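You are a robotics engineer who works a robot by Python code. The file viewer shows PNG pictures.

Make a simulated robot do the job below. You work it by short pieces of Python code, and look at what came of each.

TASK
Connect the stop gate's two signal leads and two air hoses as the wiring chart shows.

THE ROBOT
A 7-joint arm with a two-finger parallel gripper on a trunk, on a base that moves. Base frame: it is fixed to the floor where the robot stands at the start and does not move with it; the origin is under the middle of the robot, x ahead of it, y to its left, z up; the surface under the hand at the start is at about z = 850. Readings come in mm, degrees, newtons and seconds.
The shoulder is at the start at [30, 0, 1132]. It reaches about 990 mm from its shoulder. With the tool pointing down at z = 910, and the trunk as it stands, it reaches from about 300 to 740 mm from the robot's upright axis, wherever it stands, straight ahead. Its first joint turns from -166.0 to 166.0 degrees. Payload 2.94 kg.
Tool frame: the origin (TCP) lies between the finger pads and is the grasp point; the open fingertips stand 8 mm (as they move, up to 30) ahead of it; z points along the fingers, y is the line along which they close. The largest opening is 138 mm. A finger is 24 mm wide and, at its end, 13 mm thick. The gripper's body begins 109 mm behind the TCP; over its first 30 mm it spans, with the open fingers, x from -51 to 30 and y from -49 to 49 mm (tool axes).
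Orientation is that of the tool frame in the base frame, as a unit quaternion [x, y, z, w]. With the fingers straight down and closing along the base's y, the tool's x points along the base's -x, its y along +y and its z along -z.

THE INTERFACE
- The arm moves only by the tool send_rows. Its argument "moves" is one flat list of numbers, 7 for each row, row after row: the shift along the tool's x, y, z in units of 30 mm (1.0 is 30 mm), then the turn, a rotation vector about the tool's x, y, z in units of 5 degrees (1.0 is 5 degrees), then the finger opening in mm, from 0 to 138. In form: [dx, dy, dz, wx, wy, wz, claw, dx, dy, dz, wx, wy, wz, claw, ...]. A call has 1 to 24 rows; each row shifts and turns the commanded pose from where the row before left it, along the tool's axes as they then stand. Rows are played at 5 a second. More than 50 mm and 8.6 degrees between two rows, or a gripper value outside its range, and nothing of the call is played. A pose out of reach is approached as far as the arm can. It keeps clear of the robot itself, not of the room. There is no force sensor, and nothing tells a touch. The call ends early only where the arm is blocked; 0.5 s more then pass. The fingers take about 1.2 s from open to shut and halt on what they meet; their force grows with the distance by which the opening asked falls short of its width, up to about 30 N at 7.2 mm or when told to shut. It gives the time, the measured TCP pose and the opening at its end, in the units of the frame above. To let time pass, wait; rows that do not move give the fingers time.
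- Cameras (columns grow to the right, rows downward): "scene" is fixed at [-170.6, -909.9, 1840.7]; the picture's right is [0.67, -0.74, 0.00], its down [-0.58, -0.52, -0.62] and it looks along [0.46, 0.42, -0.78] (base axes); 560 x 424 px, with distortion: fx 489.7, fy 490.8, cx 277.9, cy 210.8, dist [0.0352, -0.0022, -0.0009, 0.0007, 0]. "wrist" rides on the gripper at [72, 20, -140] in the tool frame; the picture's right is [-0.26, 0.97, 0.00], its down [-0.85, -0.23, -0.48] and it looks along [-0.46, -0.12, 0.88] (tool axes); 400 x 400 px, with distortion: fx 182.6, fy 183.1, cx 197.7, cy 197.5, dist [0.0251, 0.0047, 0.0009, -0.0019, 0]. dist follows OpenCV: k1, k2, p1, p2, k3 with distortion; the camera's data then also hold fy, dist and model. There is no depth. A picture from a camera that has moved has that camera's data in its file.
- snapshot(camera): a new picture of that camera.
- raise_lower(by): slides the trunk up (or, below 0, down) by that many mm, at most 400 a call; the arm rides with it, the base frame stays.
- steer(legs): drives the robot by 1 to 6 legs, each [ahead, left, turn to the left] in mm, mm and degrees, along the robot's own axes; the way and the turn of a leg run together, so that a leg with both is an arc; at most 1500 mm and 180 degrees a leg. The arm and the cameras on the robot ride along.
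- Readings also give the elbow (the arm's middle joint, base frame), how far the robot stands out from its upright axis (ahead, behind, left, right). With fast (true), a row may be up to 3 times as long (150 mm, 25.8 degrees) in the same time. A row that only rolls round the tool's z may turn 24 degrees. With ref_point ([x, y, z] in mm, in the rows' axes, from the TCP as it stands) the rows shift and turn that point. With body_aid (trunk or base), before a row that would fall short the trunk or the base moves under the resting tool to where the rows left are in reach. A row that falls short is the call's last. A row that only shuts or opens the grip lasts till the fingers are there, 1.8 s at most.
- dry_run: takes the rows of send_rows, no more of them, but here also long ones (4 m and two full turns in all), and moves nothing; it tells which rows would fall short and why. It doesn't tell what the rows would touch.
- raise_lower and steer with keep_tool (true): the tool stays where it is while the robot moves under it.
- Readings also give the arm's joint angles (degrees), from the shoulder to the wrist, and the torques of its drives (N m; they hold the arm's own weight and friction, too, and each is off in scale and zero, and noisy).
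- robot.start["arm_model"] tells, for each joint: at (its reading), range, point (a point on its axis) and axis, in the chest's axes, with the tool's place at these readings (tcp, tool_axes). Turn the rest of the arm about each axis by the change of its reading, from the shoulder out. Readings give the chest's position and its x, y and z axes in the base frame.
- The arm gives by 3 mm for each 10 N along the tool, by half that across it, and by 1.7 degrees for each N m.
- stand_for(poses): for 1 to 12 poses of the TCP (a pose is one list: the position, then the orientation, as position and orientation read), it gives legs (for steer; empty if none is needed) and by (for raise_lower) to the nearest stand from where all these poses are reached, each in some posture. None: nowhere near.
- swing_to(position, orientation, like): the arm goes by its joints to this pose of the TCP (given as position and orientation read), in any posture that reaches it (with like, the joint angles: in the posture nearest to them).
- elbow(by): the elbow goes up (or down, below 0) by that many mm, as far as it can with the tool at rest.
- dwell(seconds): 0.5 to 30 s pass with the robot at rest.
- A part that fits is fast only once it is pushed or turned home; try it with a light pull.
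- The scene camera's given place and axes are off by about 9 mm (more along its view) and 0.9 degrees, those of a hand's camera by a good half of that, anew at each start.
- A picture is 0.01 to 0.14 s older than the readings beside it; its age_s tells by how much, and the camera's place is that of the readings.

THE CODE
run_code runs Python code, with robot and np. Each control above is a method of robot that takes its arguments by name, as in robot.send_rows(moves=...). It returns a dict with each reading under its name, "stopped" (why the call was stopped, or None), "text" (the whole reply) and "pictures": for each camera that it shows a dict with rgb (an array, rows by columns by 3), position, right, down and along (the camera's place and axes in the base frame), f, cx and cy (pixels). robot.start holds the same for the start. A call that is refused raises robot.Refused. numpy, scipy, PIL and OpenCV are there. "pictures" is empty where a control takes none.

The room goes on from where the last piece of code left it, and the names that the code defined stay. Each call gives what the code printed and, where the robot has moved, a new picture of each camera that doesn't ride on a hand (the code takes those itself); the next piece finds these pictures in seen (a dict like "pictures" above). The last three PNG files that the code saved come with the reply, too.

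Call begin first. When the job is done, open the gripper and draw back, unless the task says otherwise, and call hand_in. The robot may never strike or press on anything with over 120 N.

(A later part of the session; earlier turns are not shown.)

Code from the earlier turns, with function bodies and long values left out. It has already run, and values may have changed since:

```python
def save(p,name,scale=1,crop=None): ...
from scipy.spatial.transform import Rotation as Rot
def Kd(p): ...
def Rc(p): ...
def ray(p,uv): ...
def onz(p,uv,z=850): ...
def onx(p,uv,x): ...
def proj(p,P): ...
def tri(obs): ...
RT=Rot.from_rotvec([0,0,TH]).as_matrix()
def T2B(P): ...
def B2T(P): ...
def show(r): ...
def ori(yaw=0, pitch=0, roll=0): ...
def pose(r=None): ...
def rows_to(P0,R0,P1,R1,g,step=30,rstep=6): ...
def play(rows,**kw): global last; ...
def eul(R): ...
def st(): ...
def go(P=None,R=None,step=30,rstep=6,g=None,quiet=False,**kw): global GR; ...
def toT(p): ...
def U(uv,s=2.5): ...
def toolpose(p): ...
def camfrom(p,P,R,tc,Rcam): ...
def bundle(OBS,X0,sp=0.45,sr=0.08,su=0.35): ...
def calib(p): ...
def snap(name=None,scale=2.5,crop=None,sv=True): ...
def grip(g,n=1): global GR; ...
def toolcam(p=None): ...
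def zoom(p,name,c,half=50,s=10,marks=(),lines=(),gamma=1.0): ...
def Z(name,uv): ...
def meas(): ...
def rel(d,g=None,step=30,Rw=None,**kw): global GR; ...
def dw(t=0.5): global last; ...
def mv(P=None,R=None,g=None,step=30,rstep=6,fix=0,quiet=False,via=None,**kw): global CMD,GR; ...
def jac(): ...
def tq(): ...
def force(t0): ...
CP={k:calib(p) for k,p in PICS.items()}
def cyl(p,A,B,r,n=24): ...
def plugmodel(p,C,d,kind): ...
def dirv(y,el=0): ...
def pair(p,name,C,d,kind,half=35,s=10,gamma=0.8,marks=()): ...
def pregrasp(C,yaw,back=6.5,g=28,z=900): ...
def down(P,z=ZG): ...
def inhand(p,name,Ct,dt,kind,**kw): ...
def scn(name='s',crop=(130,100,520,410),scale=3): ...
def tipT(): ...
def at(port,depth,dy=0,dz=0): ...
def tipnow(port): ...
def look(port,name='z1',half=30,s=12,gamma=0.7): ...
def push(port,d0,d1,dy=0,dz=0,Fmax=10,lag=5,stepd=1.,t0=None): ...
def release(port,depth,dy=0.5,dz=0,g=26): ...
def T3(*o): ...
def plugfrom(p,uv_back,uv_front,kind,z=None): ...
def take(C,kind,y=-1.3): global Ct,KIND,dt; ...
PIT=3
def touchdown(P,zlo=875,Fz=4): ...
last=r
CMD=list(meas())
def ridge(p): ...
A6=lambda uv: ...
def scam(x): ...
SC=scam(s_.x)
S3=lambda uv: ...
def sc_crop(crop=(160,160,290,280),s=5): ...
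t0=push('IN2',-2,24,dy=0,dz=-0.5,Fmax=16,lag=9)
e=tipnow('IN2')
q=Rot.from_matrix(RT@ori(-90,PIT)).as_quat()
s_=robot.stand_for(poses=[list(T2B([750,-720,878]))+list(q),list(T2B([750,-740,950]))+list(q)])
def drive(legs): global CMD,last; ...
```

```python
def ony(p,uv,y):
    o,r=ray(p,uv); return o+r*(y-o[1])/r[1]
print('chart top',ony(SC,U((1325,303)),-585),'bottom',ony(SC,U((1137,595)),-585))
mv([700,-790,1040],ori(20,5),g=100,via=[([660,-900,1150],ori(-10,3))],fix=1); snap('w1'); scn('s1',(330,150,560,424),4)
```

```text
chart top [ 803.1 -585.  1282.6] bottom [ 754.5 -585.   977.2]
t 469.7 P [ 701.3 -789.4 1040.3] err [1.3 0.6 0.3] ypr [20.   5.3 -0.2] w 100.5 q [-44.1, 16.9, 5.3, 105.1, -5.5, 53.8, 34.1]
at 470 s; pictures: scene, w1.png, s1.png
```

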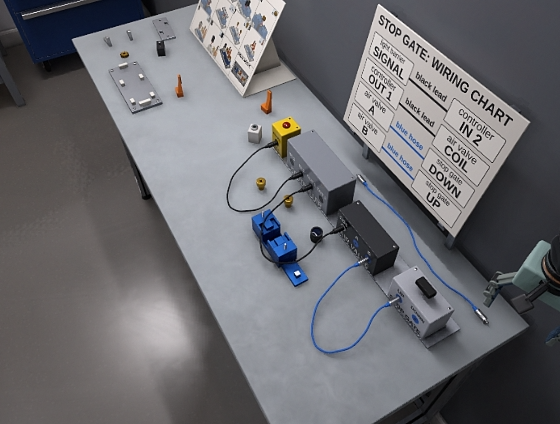

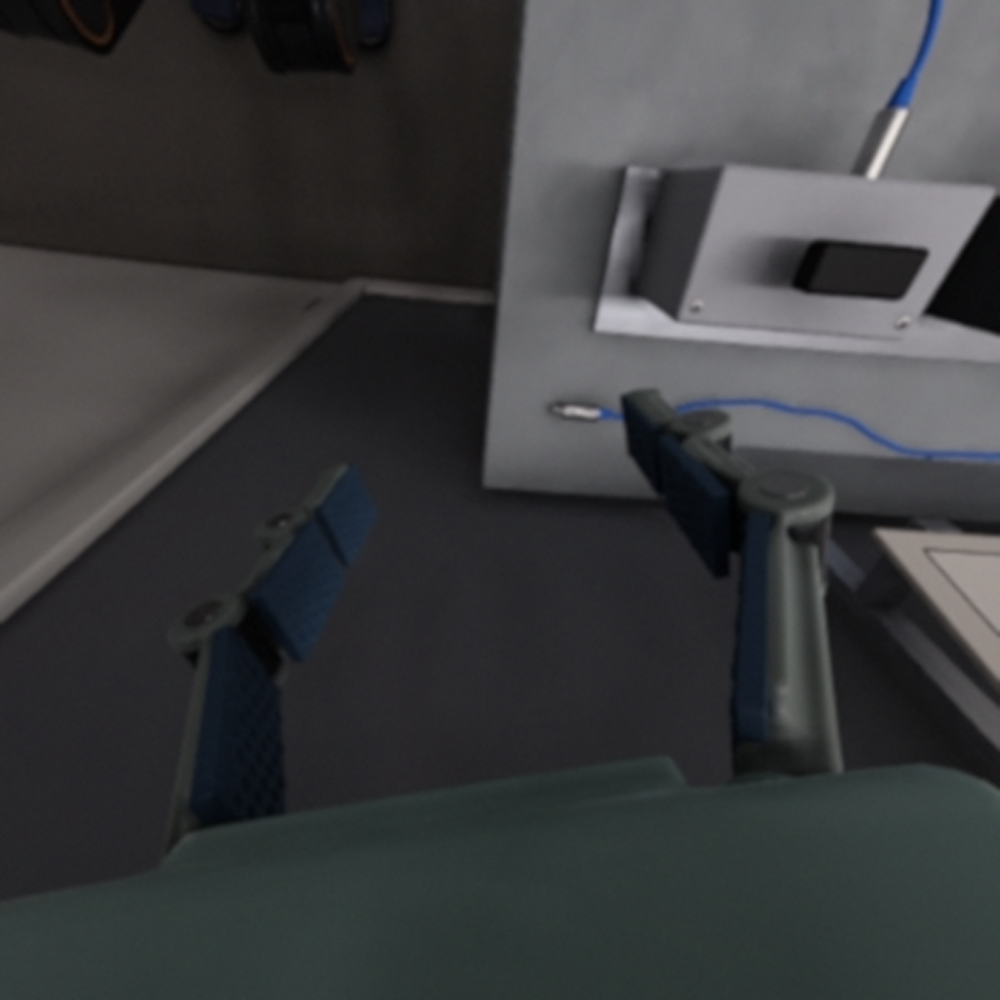

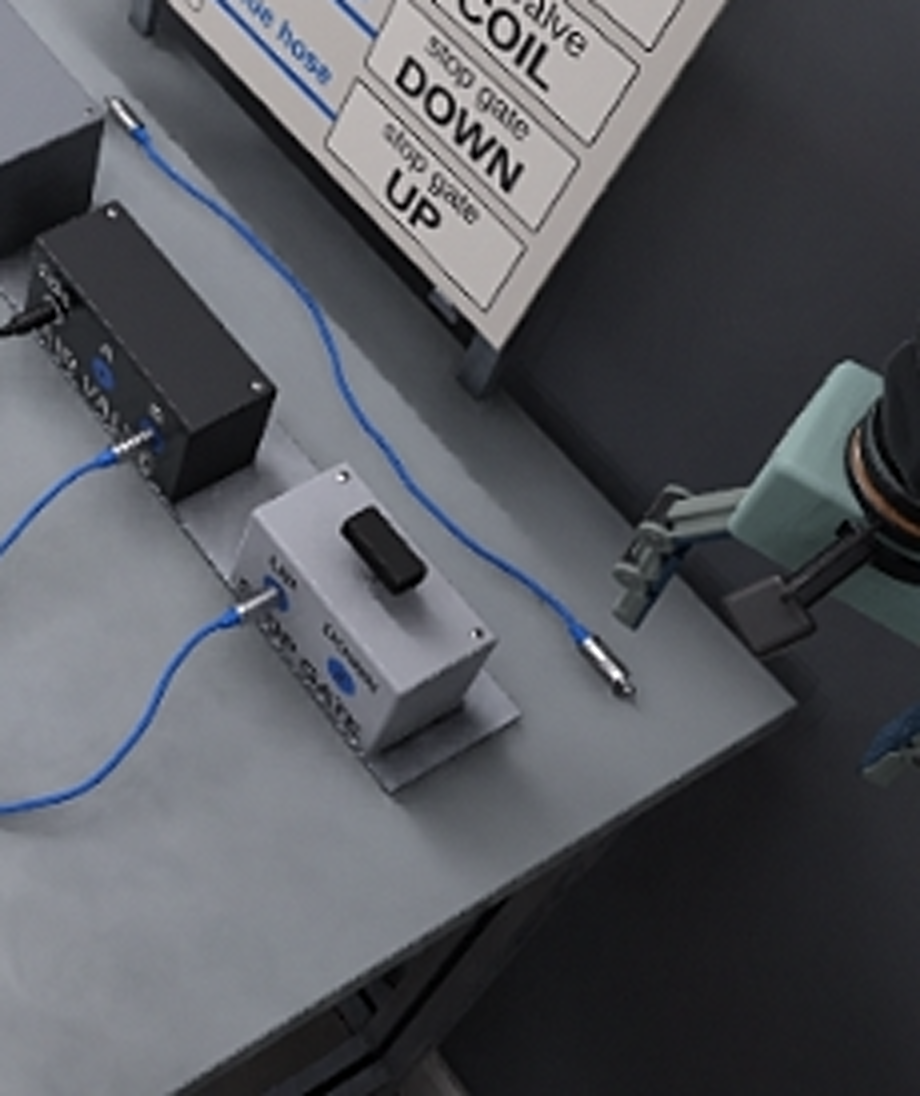

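```python
p=CP['w1']
print('corner',onz(p,U((484,487)),850),'wall floor',onz(p,U((430,285)),0),'skirting top',onz(p,U((430,297)),70),onz(p,U((430,297)),90),'door frame',onz(p,U((355,279)),0))
print('plug',onz(p,U((601,414)),857),onz(p,U((562,410)),857),onz(p,U((548,408)),857))
print('chart corner',onz(p,U((875,532)),984.4), 'knob',onz(p,U((823,242)),975),onz(p,U((900,297)),975))
print(robot.start['arm_model']['point'][5],robot.start['arm_model']['point'][6]); print(last['text'])
```

```text
corner [ 827.9 -783.6  850. ] wall floor [ 831.2 -912.1    0. ] skirting top [ 843.  -905.3   70. ] [ 838.9 -903.3   90. ] door frame [  834.1 -1084.9     0. ]
plug [ 751.9 -701.7  857. ] [ 751.  -731.3  857. ] [ 750.3 -741.9  857. ]
chart corner [ 751.9 -583.3  984.4] knob [ 626.4 -670.2  975. ] [ 642.7 -630.2  975. ]
[325.4, 133.9, 293.6] [325.4, 133.9, 223.6]
clock: 469.7
position: [406.0, -975.0, 1040.4]
orientation: [-0.009, 0.999, -0.001, 0.046]
gripper_width: 100.5
joint angles: [-44.1, 16.9, 5.3, 105.1, -5.5, 53.8, 34.1]
joint torques: [-0.32, -13.4, 0.45, -7.32, -0.04, -0.04, 0.03]
elbow: [117.7, -1143.7, 1467.7]
joints allow a turn about the tool's z of: [140.0, -250.0]
trunk travel left (down, up): [-352.0, 101.0]
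robot x, y, heading: [-33.1, -1201.9, -17.3]
stands out: [396.0, 283.0, 417.0, 283.0]
chest position: [-33.0, -1201.4, 1132.8]
chest axes: [[0.956, -0.2934, 0.0], [0.2934, 0.956, 0.0], [0.0, 0.0, 1.0]]
at 470 s; pictures: none, as the robot has not moved
```

```python
PIT=0; RI=ori(-0.25,PIT); ZA=857.0
grip(36)
mv([748,-750,905],ori(-90,PIT),via=[([700,-800,1020],ori(-90,PIT)),([745,-760,960],None)],step=15,fix=1); snap('g1'); zoom(CP['g1'],'z1',(185,140),40,10); scn('s1',(330,100,560,424),3)
```

```text
t 478.8 P [ 749.1 -749.6  905.2] err [1.1 0.4 0.2] ypr [-89.9  -0.1   0.5] w 36.2 q [-54.9, 39.6, -12.2, 93.9, 10.2, 47.1, 130.4]
z1 origin 145 100 s 10
at 479 s; pictures: scene, g1.png, z1.png, s1.png
```

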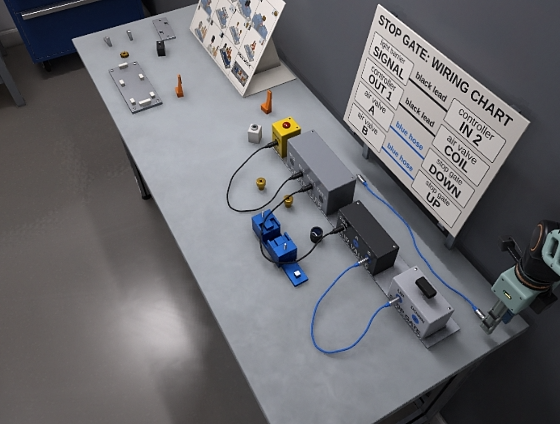

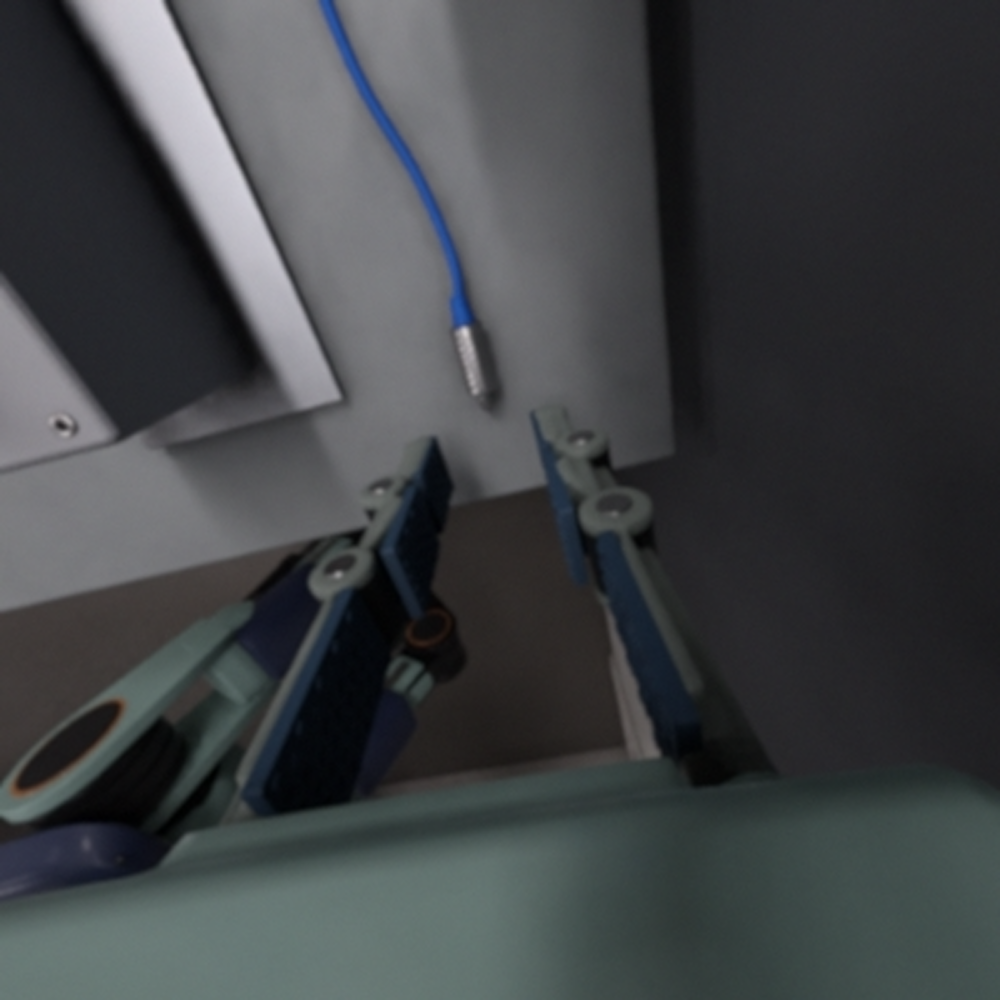

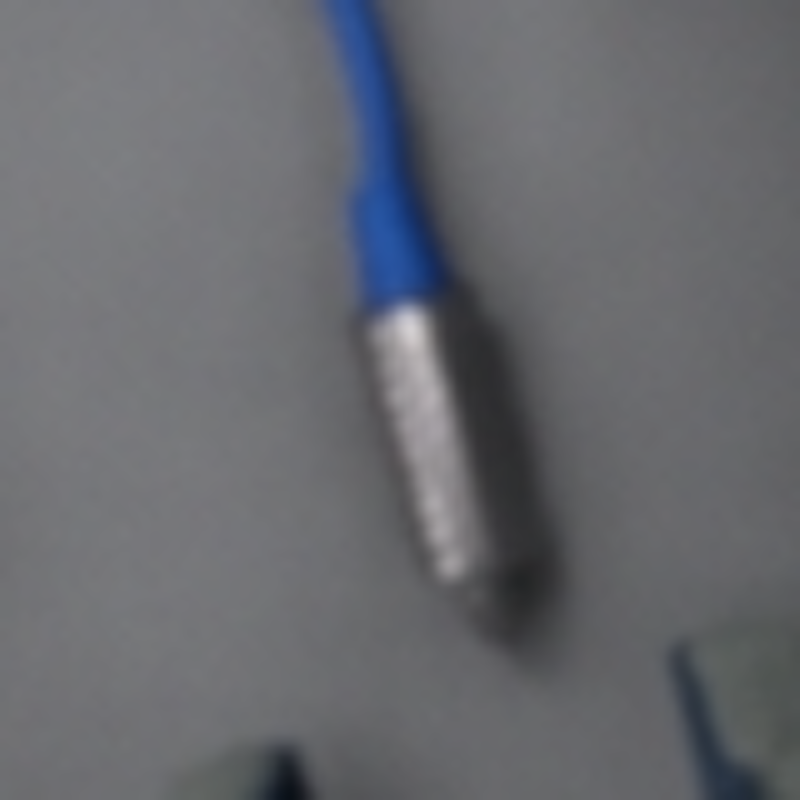

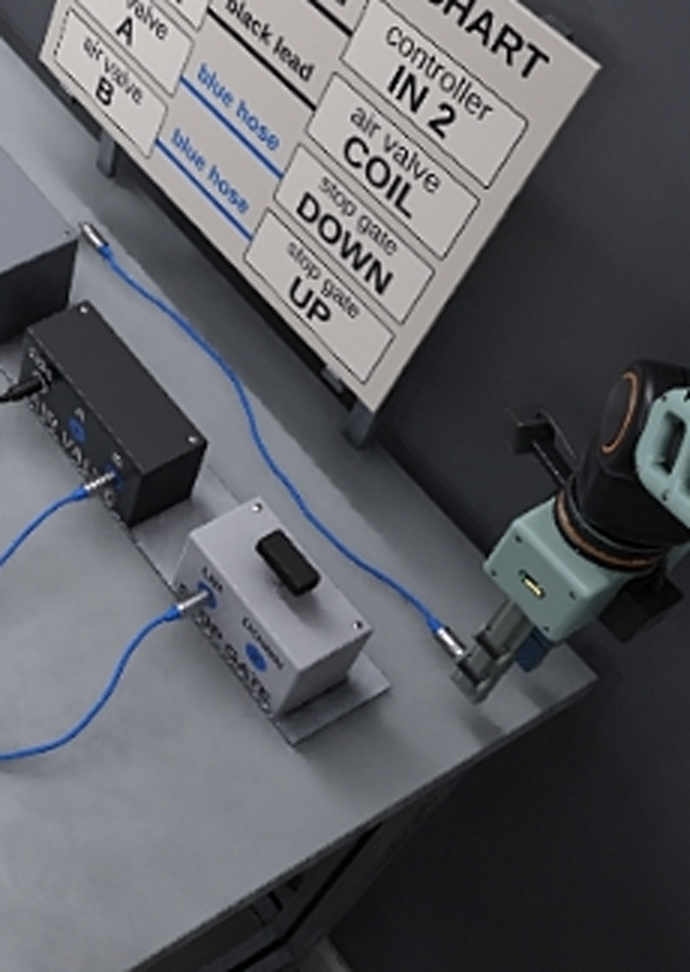

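```python
C,yaw=plugfrom(CP['g1'],Z('z1',(408,298)),Z('z1',(485,565)),'H'); yaw=-90.3
P=pregrasp(C,yaw,back=4,g=24,z=895); t0=touchdown(P)
snap('g3',sv=False); pair(CP['g3'],'z1',C,dirv(yaw),'H'); scn('s1',(400,180,560,380),5)
```

```text
back [ 750.  -704.4  857. ] front [ 750.1 -731.2  857. ] len 26.8 yaw -89.8 C [ 750.1 -717.1  857. ]
t 480.6 P [ 749.8 -713.5  895.6] err [-0.3 -0.4  0.6] ypr [-90.5   0.2  -0.1] w 24.3 q [-56.4, 44.6, -11.9, 86.1, 10.8, 50.6, 133.3]
881.0 [ 750.2 -714.2  881. ] [-0.2 -0.  -0.3]
880.0 [ 750.5 -714.3  880. ] [-0.2 -0.2  0.1]
879.0 [ 750.8 -713.8  879.6] [-0.4 -0.1  0.3]
878.0 [ 750.8 -713.8  879.6] [-0.5 -0.3  2.2]
877.0 [ 750.3 -713.7  879.4] [-0.8 -0.5  3.7]
876.0 [ 750.3 -713.7  879.4] [-0.9 -1.1  6.3]
z1 origin 163 151 s 10
at 484 s; pictures: scene, z1.png, s1.png
```

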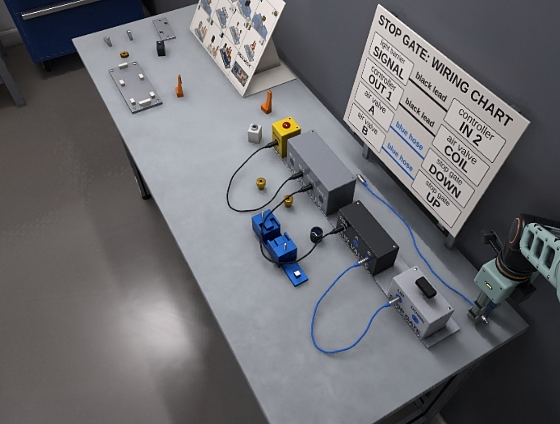

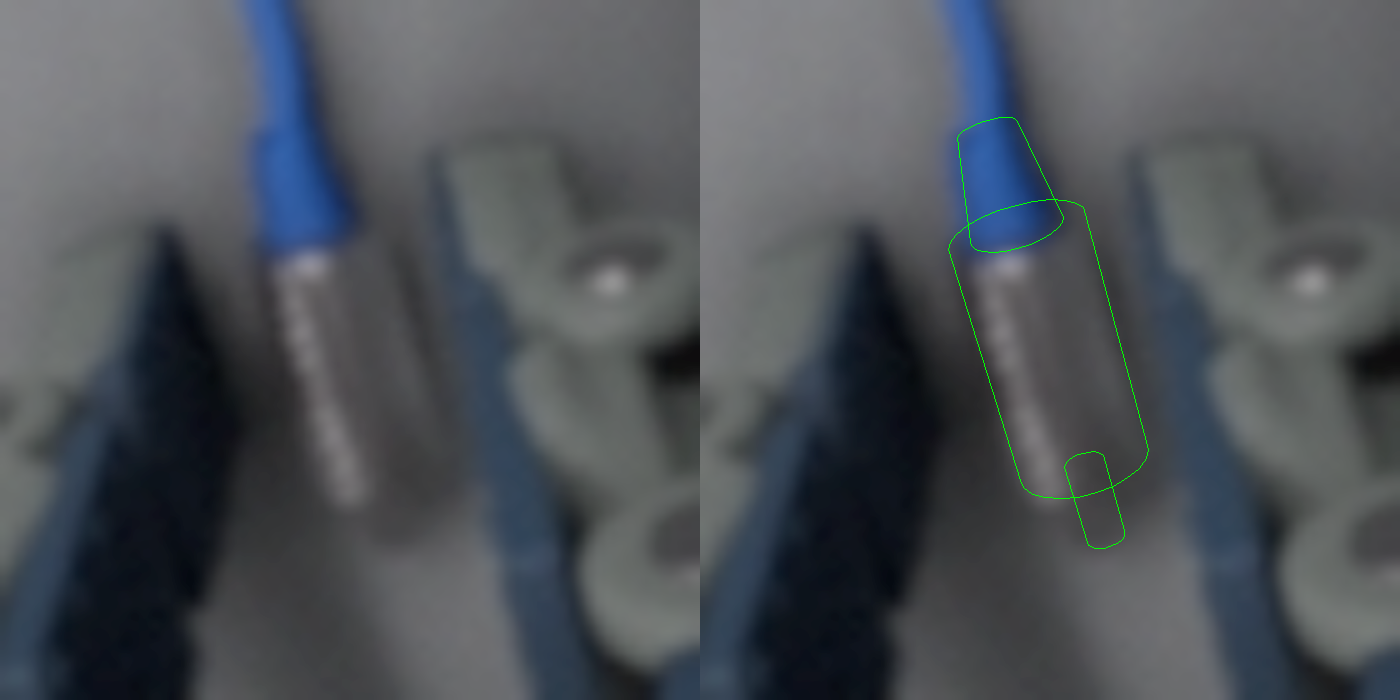

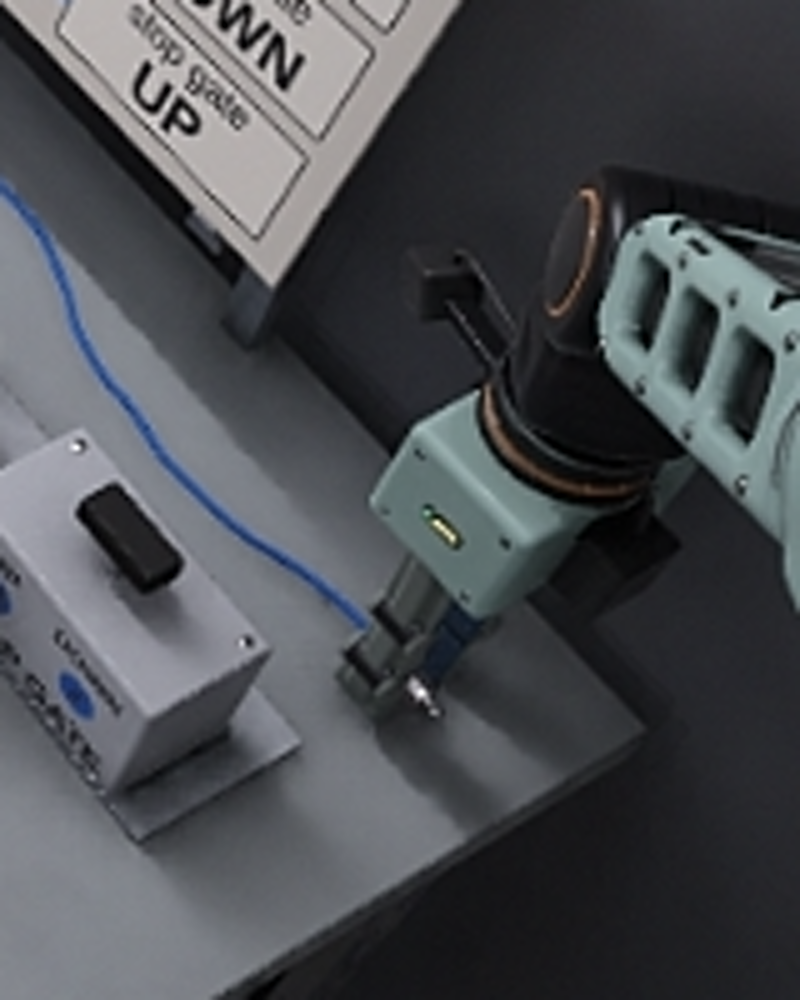

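```python
mv(CMD[0]+[0,0,1.5],quiet=True); grip(9); take(C,'H')
mv([730,-900,1060],via=[([745,-790,930],None)],step=15); scn('s1',(300,100,560,424),3)
```

```text
w 12.6 Ct [-2.1 -1.3 20.9] dt [-1.0, 0.0, -0.002] [ 751.  -715.   877.9]
t 487.4 P [ 750.6 -714.6  901.9] err [ 0.5 -1.4 -0.6] ypr [-90.   -0.2   0.2] w 12.6 q [-56.4, 43.8, -12.0, 86.5, 10.8, 50.6, 132.8]
z2 origin 166 155 s 12
t 491.5 P [ 733.5 -902.  1058.8] err [ 3.5 -2.  -1.2] ypr [-90.1   0.1  -0.1] w 12.6 q [-49.5, 11.5, -17.9, 109.5, 4.0, 59.7, 121.9]
at 491 s; pictures: scene, z2.png, s1.png
```

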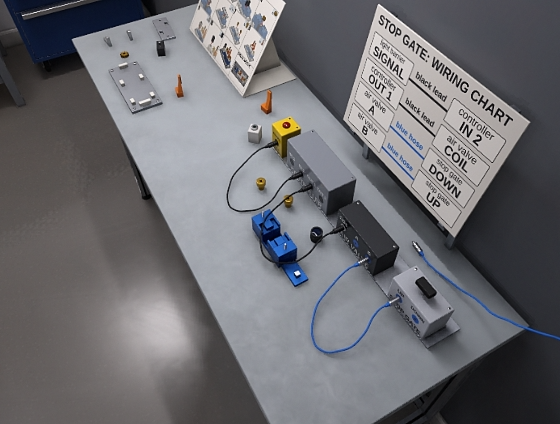

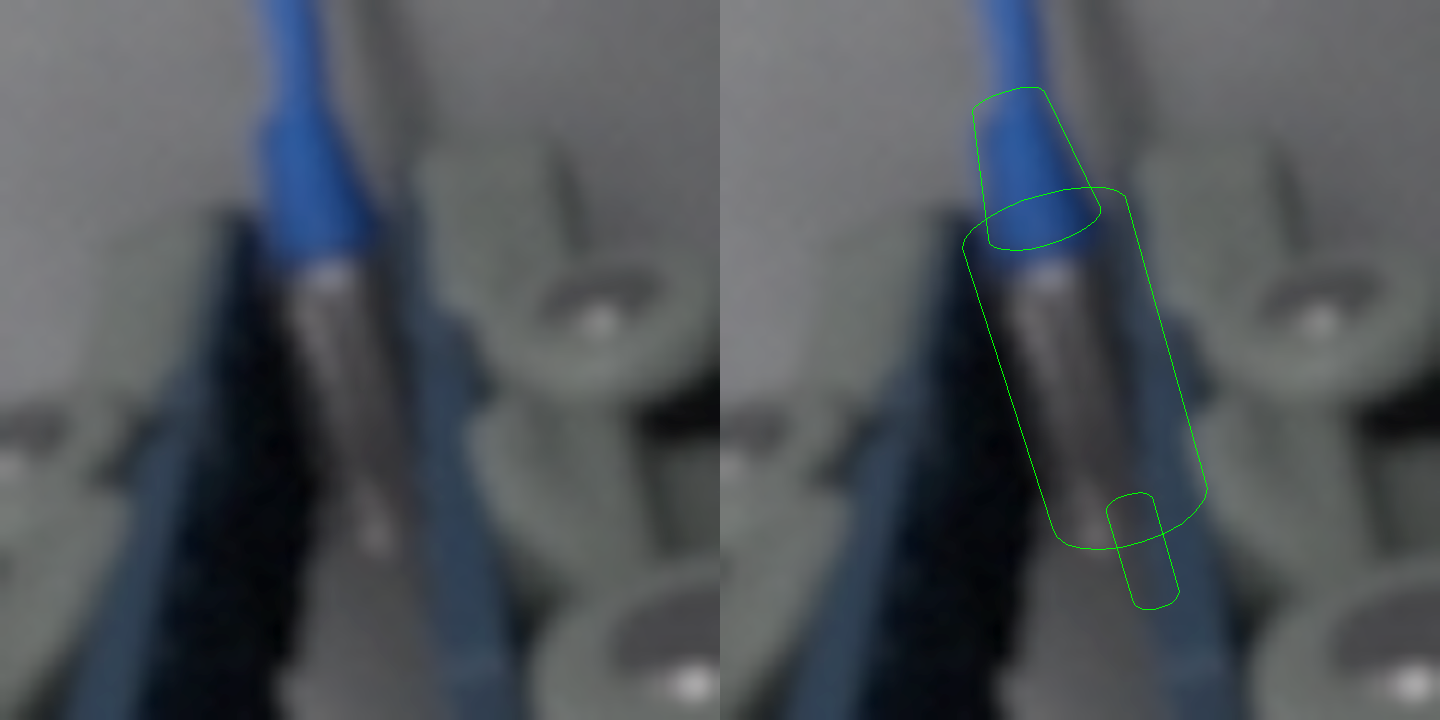

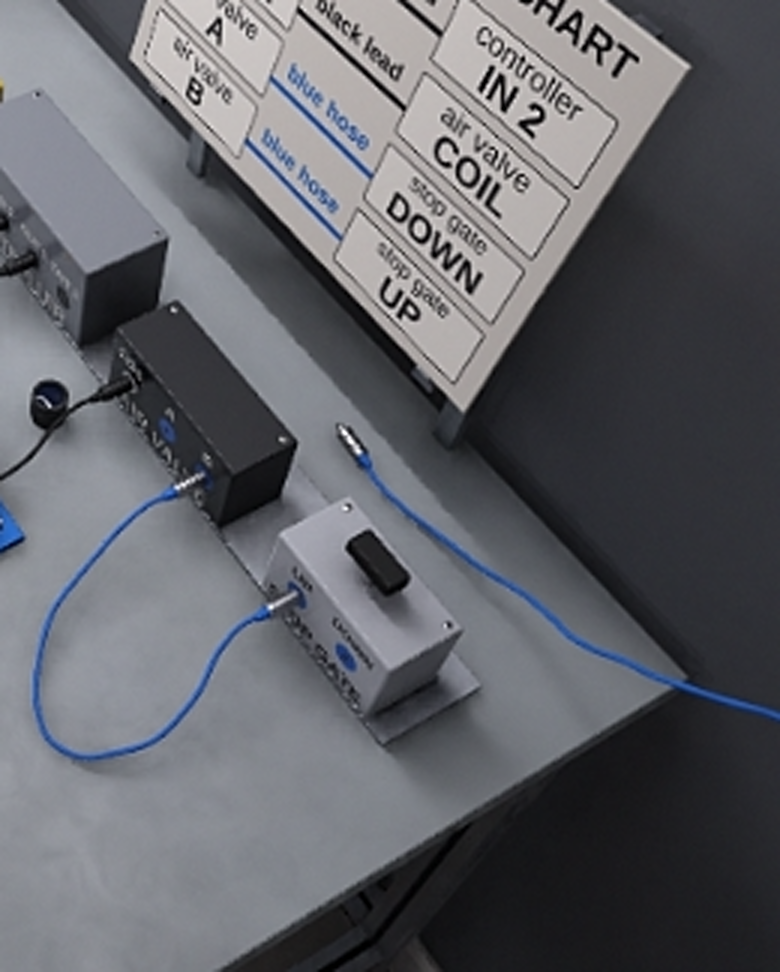

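```python
Ct=np.array([-3.7,-1.3,21.8]); dt=np.array([-1.,0,0])
last=robot.raise_lower(by=95); CMD=list(meas()); print(CMD[0],last['stopped'])
mv([722,-940,1260],ori(-90,0),step=12); scn('s1',(300,100,560,424),3)
print(robot.dry_run(moves=[float(x) for r_ in rows_to(CMD[0],CMD[1],np.array([720,-840,1420.]),ori(-90,0),0) for x in r_])['text'])
```

```text
[ 733.  -901.9 1152.7] None
t 495.8 P [ 723.2 -939.  1259.7] err [ 1.2  1.  -0.3] ypr [-90.1   0.1  -0.1] w 12.6 q [-47.2, 1.8, -17.5, 102.4, 0.5, 75.9, 121.6]
every row is in reach
at 496 s; pictures: scene, s1.png
```

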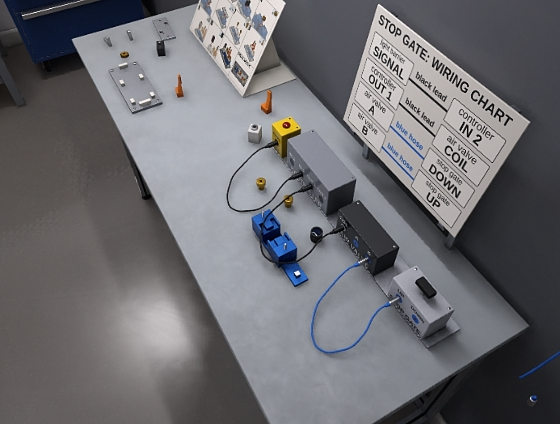

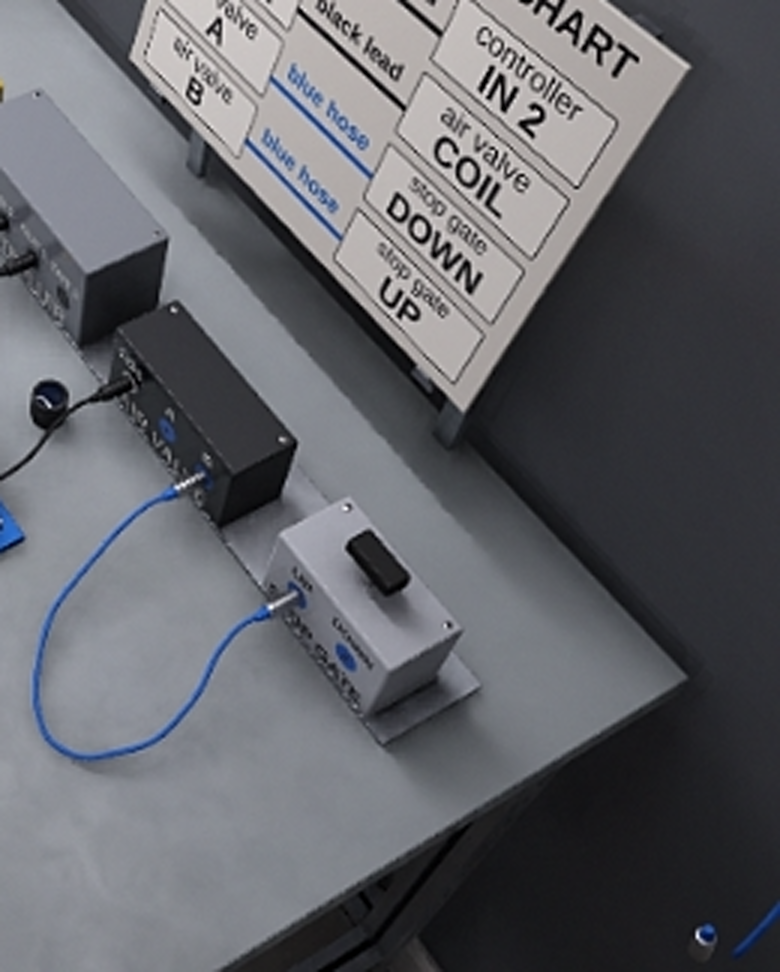

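```python
mv([690,-930,1430],ori(-90,0),step=10); dw(6); p=snap('w1'); inhand(p,'z1',Ct,dt,'H',half=30,s=12); print(last['gripper_width'])
```

```text
t 504.1 P [ 690.1 -929.6 1428.7] err [ 0.1  0.4 -1.3] ypr [-90.1   0.1  -0. ] w 12.6 q [-47.7, 0.7, -13.9, 75.7, 0.1, 103.7, 125.9]
z1 origin 167 156 s 12
12.6
at 510 s; pictures: scene, w1.png, z1.png
```

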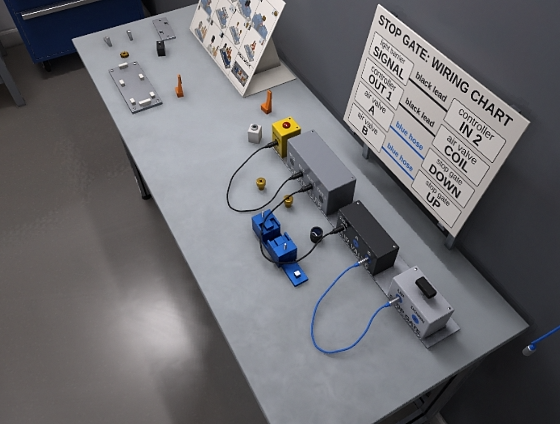

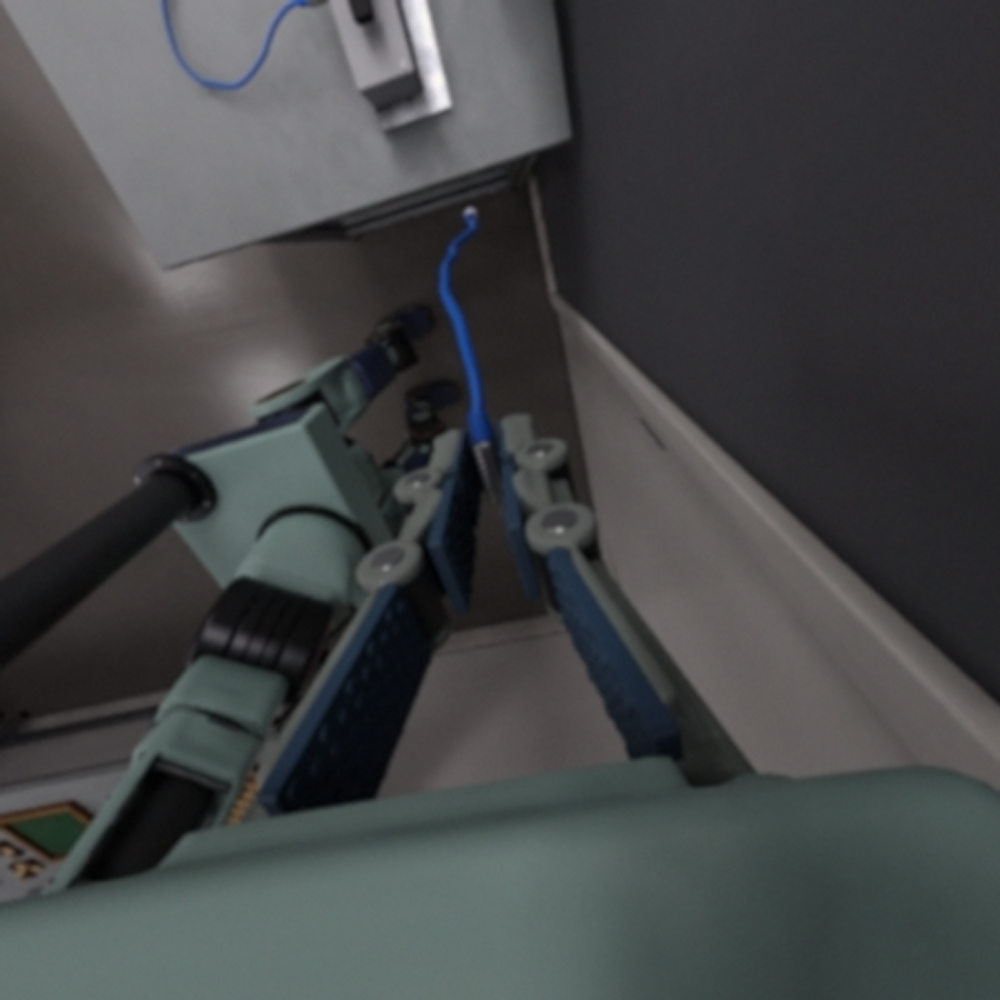

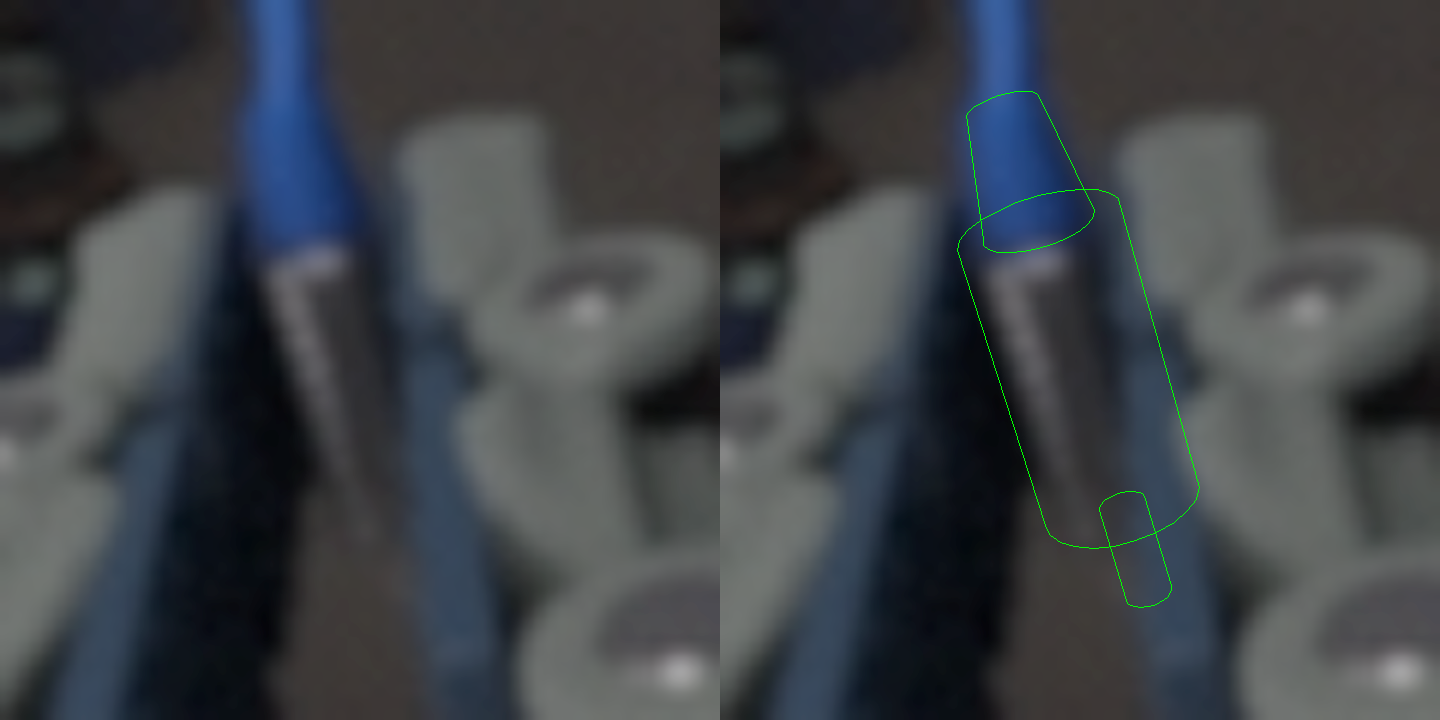

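```python
print('free plug',tri([(SC,(528,352)),(CP['w1'],U((470,213)))]))
drive([[-420,0,0]]); dw(2)
drive([[0,620,0]]); dw(4); snap('w1'); scn()
```

```text
free plug (array([ 688.6, -836.2,  993.3]), [np.float64(3.457752928645166), np.float64(3.457752928644928)])
stop None t 516.8 base [  -49.6 -1161.2     0. ] 1.8000000000000007 tcp [ 279.3 -943.9 1428.5] [-90.3  -0.3   0.1]
stop None t 524.9 base [ -73.7 -544.3    0. ] 2.1000000000000014 tcp [ 254.8 -325.9 1428.7] [-89.7  -0.3   0.1]
at 529 s; pictures: scene, w1.png, s.png
```

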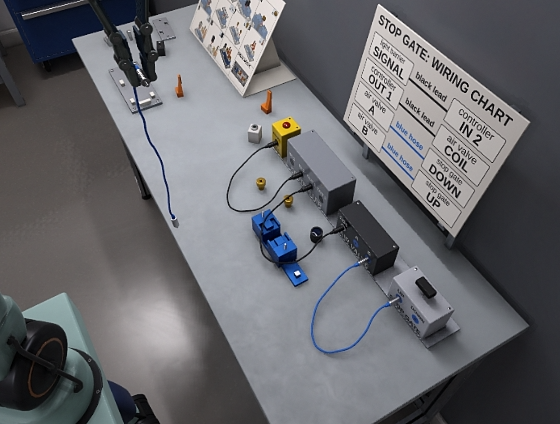

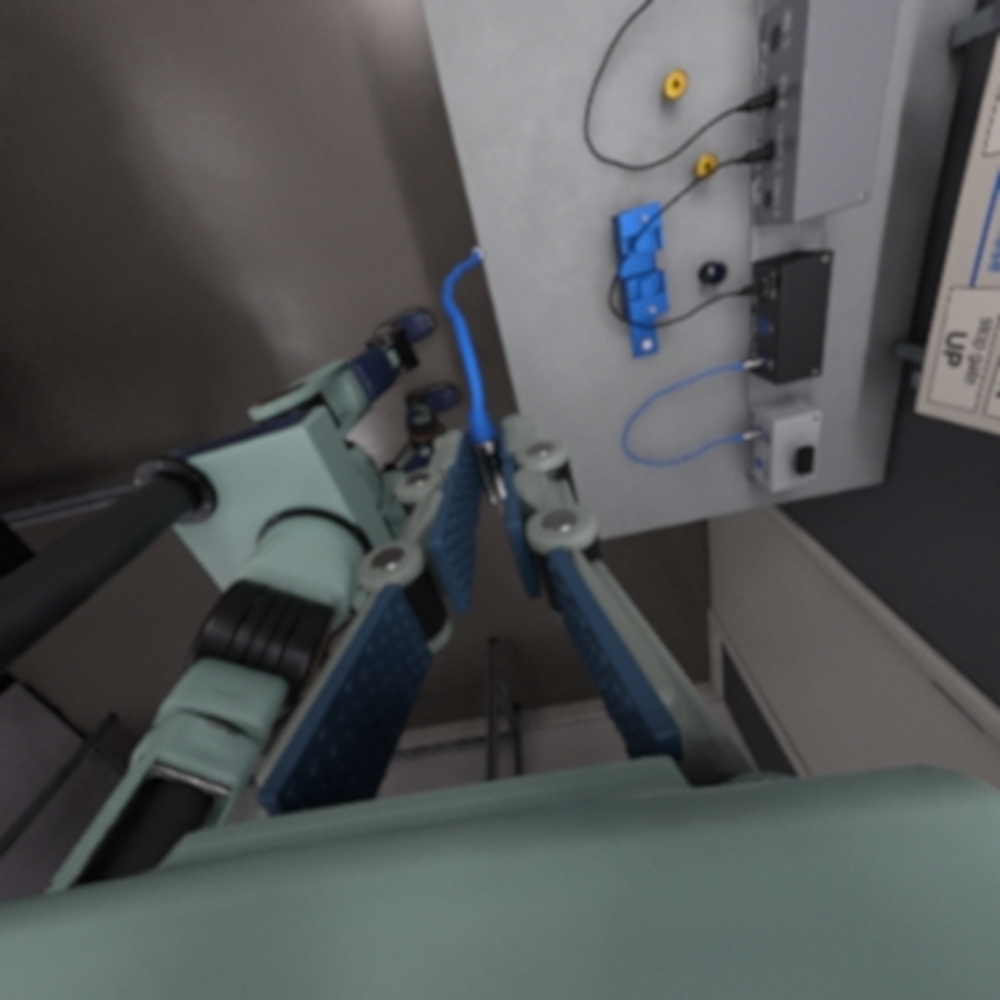

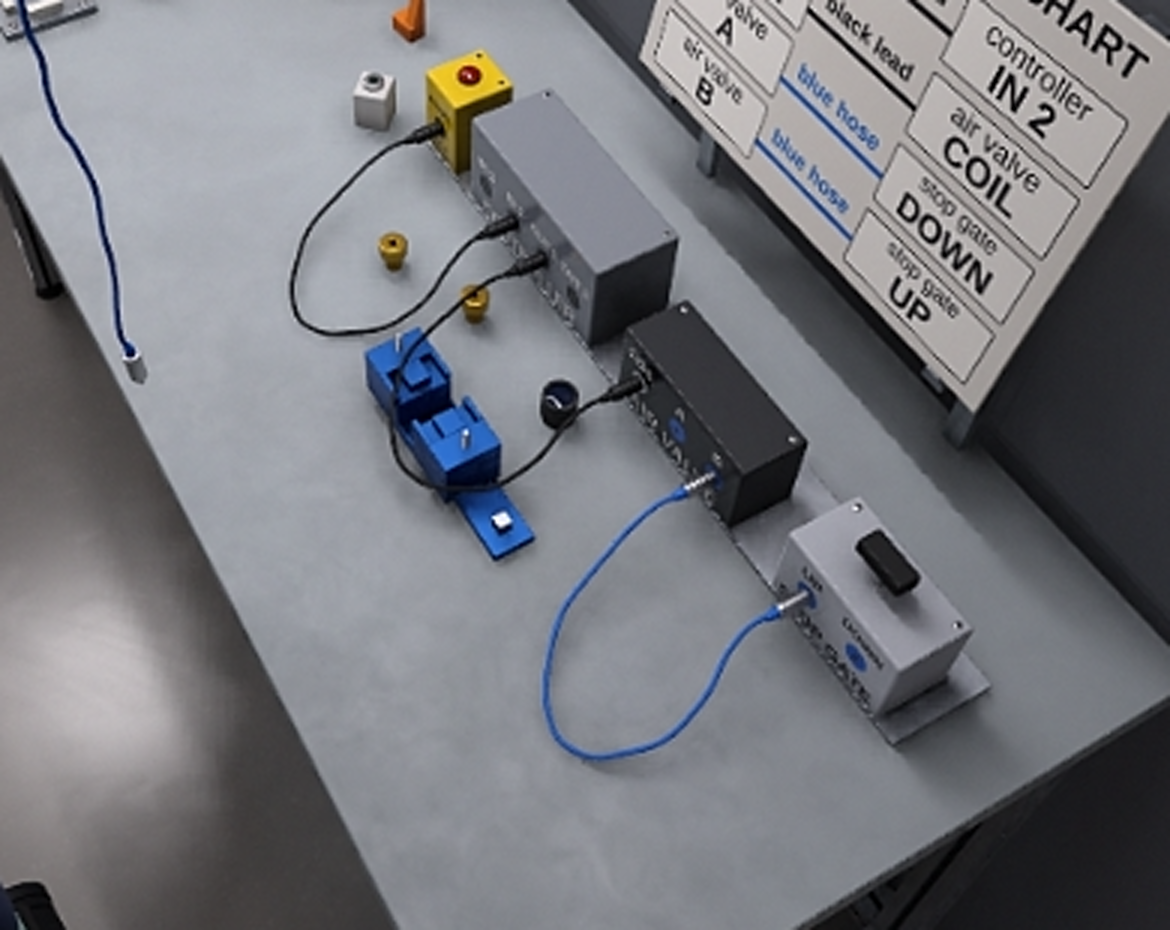

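```python
mv([375,-490,1400],ori(-90,0),step=8); dw(4)
mv([378,-510,1325],step=6); scn('s1')
mv([385,-690,1175],ori(-85,0),via=[([380,-590,1270],None)],step=10); scn('s2')
```

```text
t 535.0 P [ 376.5 -489.6 1399.7] err [ 1.5  0.4 -0.3] ypr [-89.7  -0.3   0. ] w 12.6 q [-28.0, 8.6, -27.4, 72.3, 4.3, 100.0, 93.6]
t 542.1 P [ 375.4 -507.  1323.5] err [-2.6  3.  -1.5] ypr [-89.7  -0.3  -0.1] w 12.6 q [-27.3, 6.1, -27.4, 87.6, 3.1, 86.9, 91.9]
t 548.1 P [ 387.5 -687.6 1174. ] err [ 2.5  2.4 -1. ] ypr [-84.8  -0.2  -0. ] w 12.6 q [-9.4, 17.1, -36.4, 101.2, 11.3, 65.4, 56.6]
at 548 s; pictures: scene, s1.png, s2.png
```

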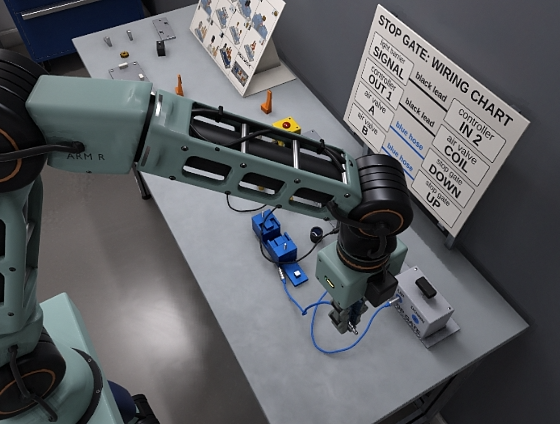

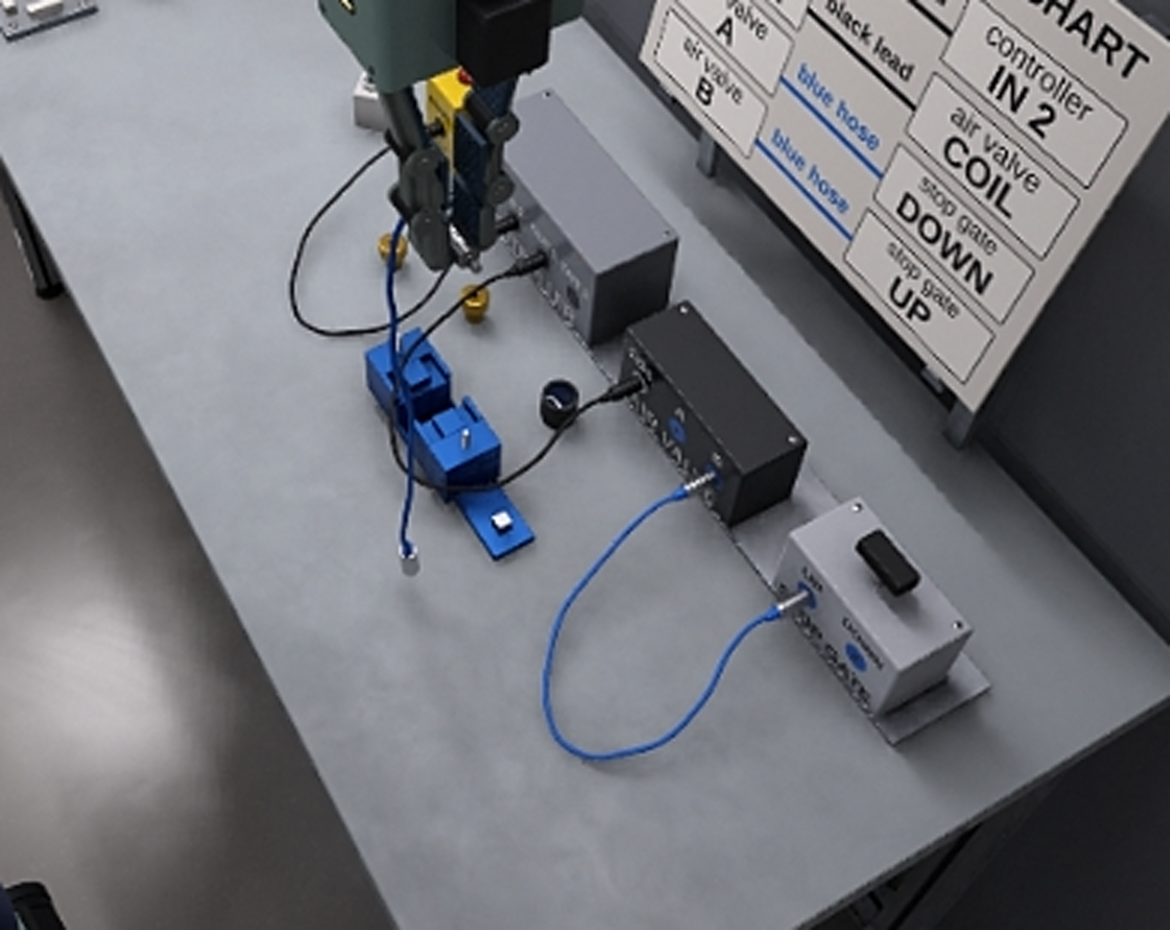

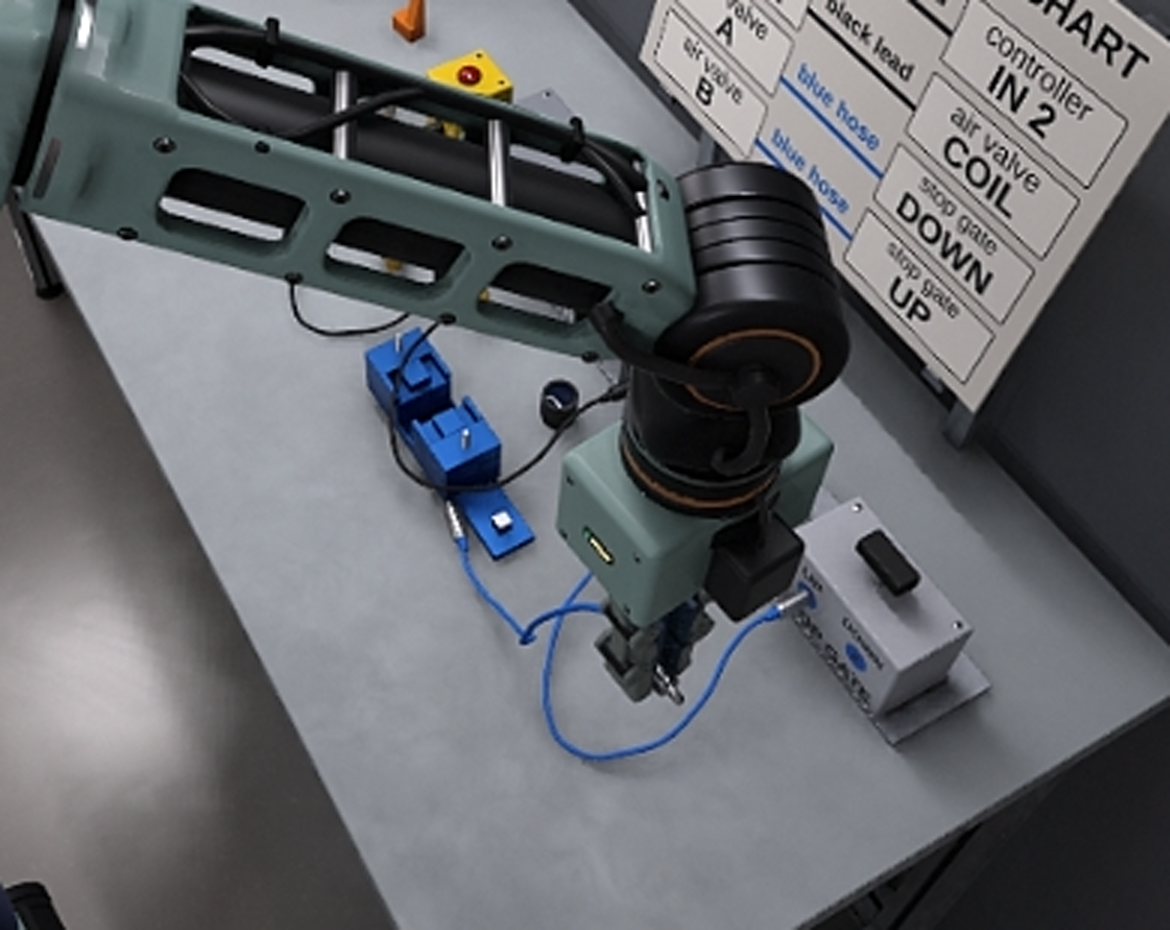

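```python
mv([365,-865,1100],ori(-85,0),step=10); dw(1); scn('s1',(200,200,520,424),3.5)
```

```text
t 553.2 P [ 365.7 -861.5 1098. ] err [ 0.7  3.5 -2. ] ypr [-84.8  -0.2   0.1] w 12.6 q [15.1, 32.8, -34.8, 93.2, 21.0, 60.8, 31.1]
at 554 s; pictures: scene, s1.png
```

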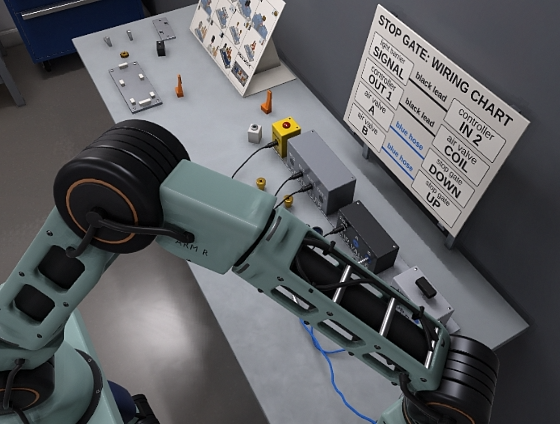

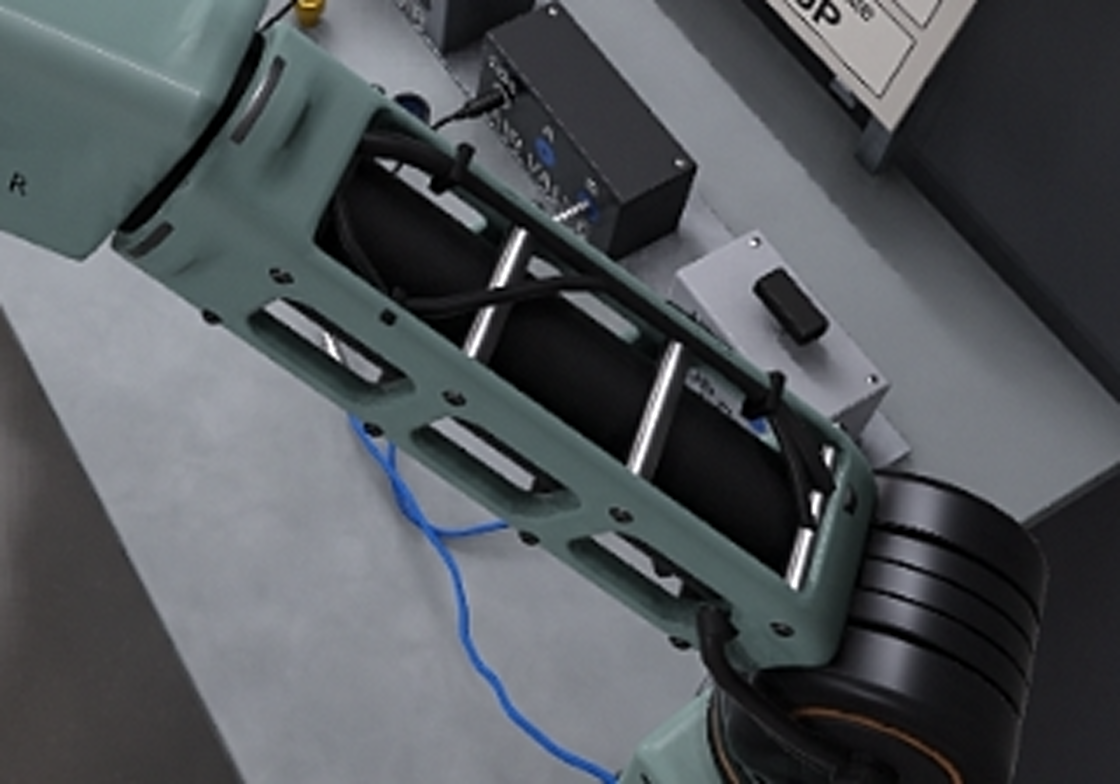

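```python
mv([480,-810,1020],ori(-40,0),step=10,rstep=3); scn('s1',(200,200,520,424),3.5)
mv(at('DOWN',-30,0,4),RI,via=[([535,-740,950],ori(-10,0))],step=10,rstep=3,fix=1); dw(1); scn('s2',(200,200,520,424),3.5); snap('w1')
```

```text
t 557.8 P [ 481.4 -807.3 1019.5] err [ 1.4  2.7 -0.5] ypr [-40.3   0.2   0.1] w 12.6 q [16.3, 46.0, -20.2, 79.7, 17.3, 57.3, 2.4]
t 562.9 P [ 548.2 -666.6  921.4] err [-0.2 -0.4 -0.1] ypr [ 0.1 -0.3  0.2] w 12.6 q [8.0, 56.7, -10.1, 74.9, 11.2, 49.7, -18.8]
at 565 s; pictures: scene, s1.png, s2.png, w1.png
```

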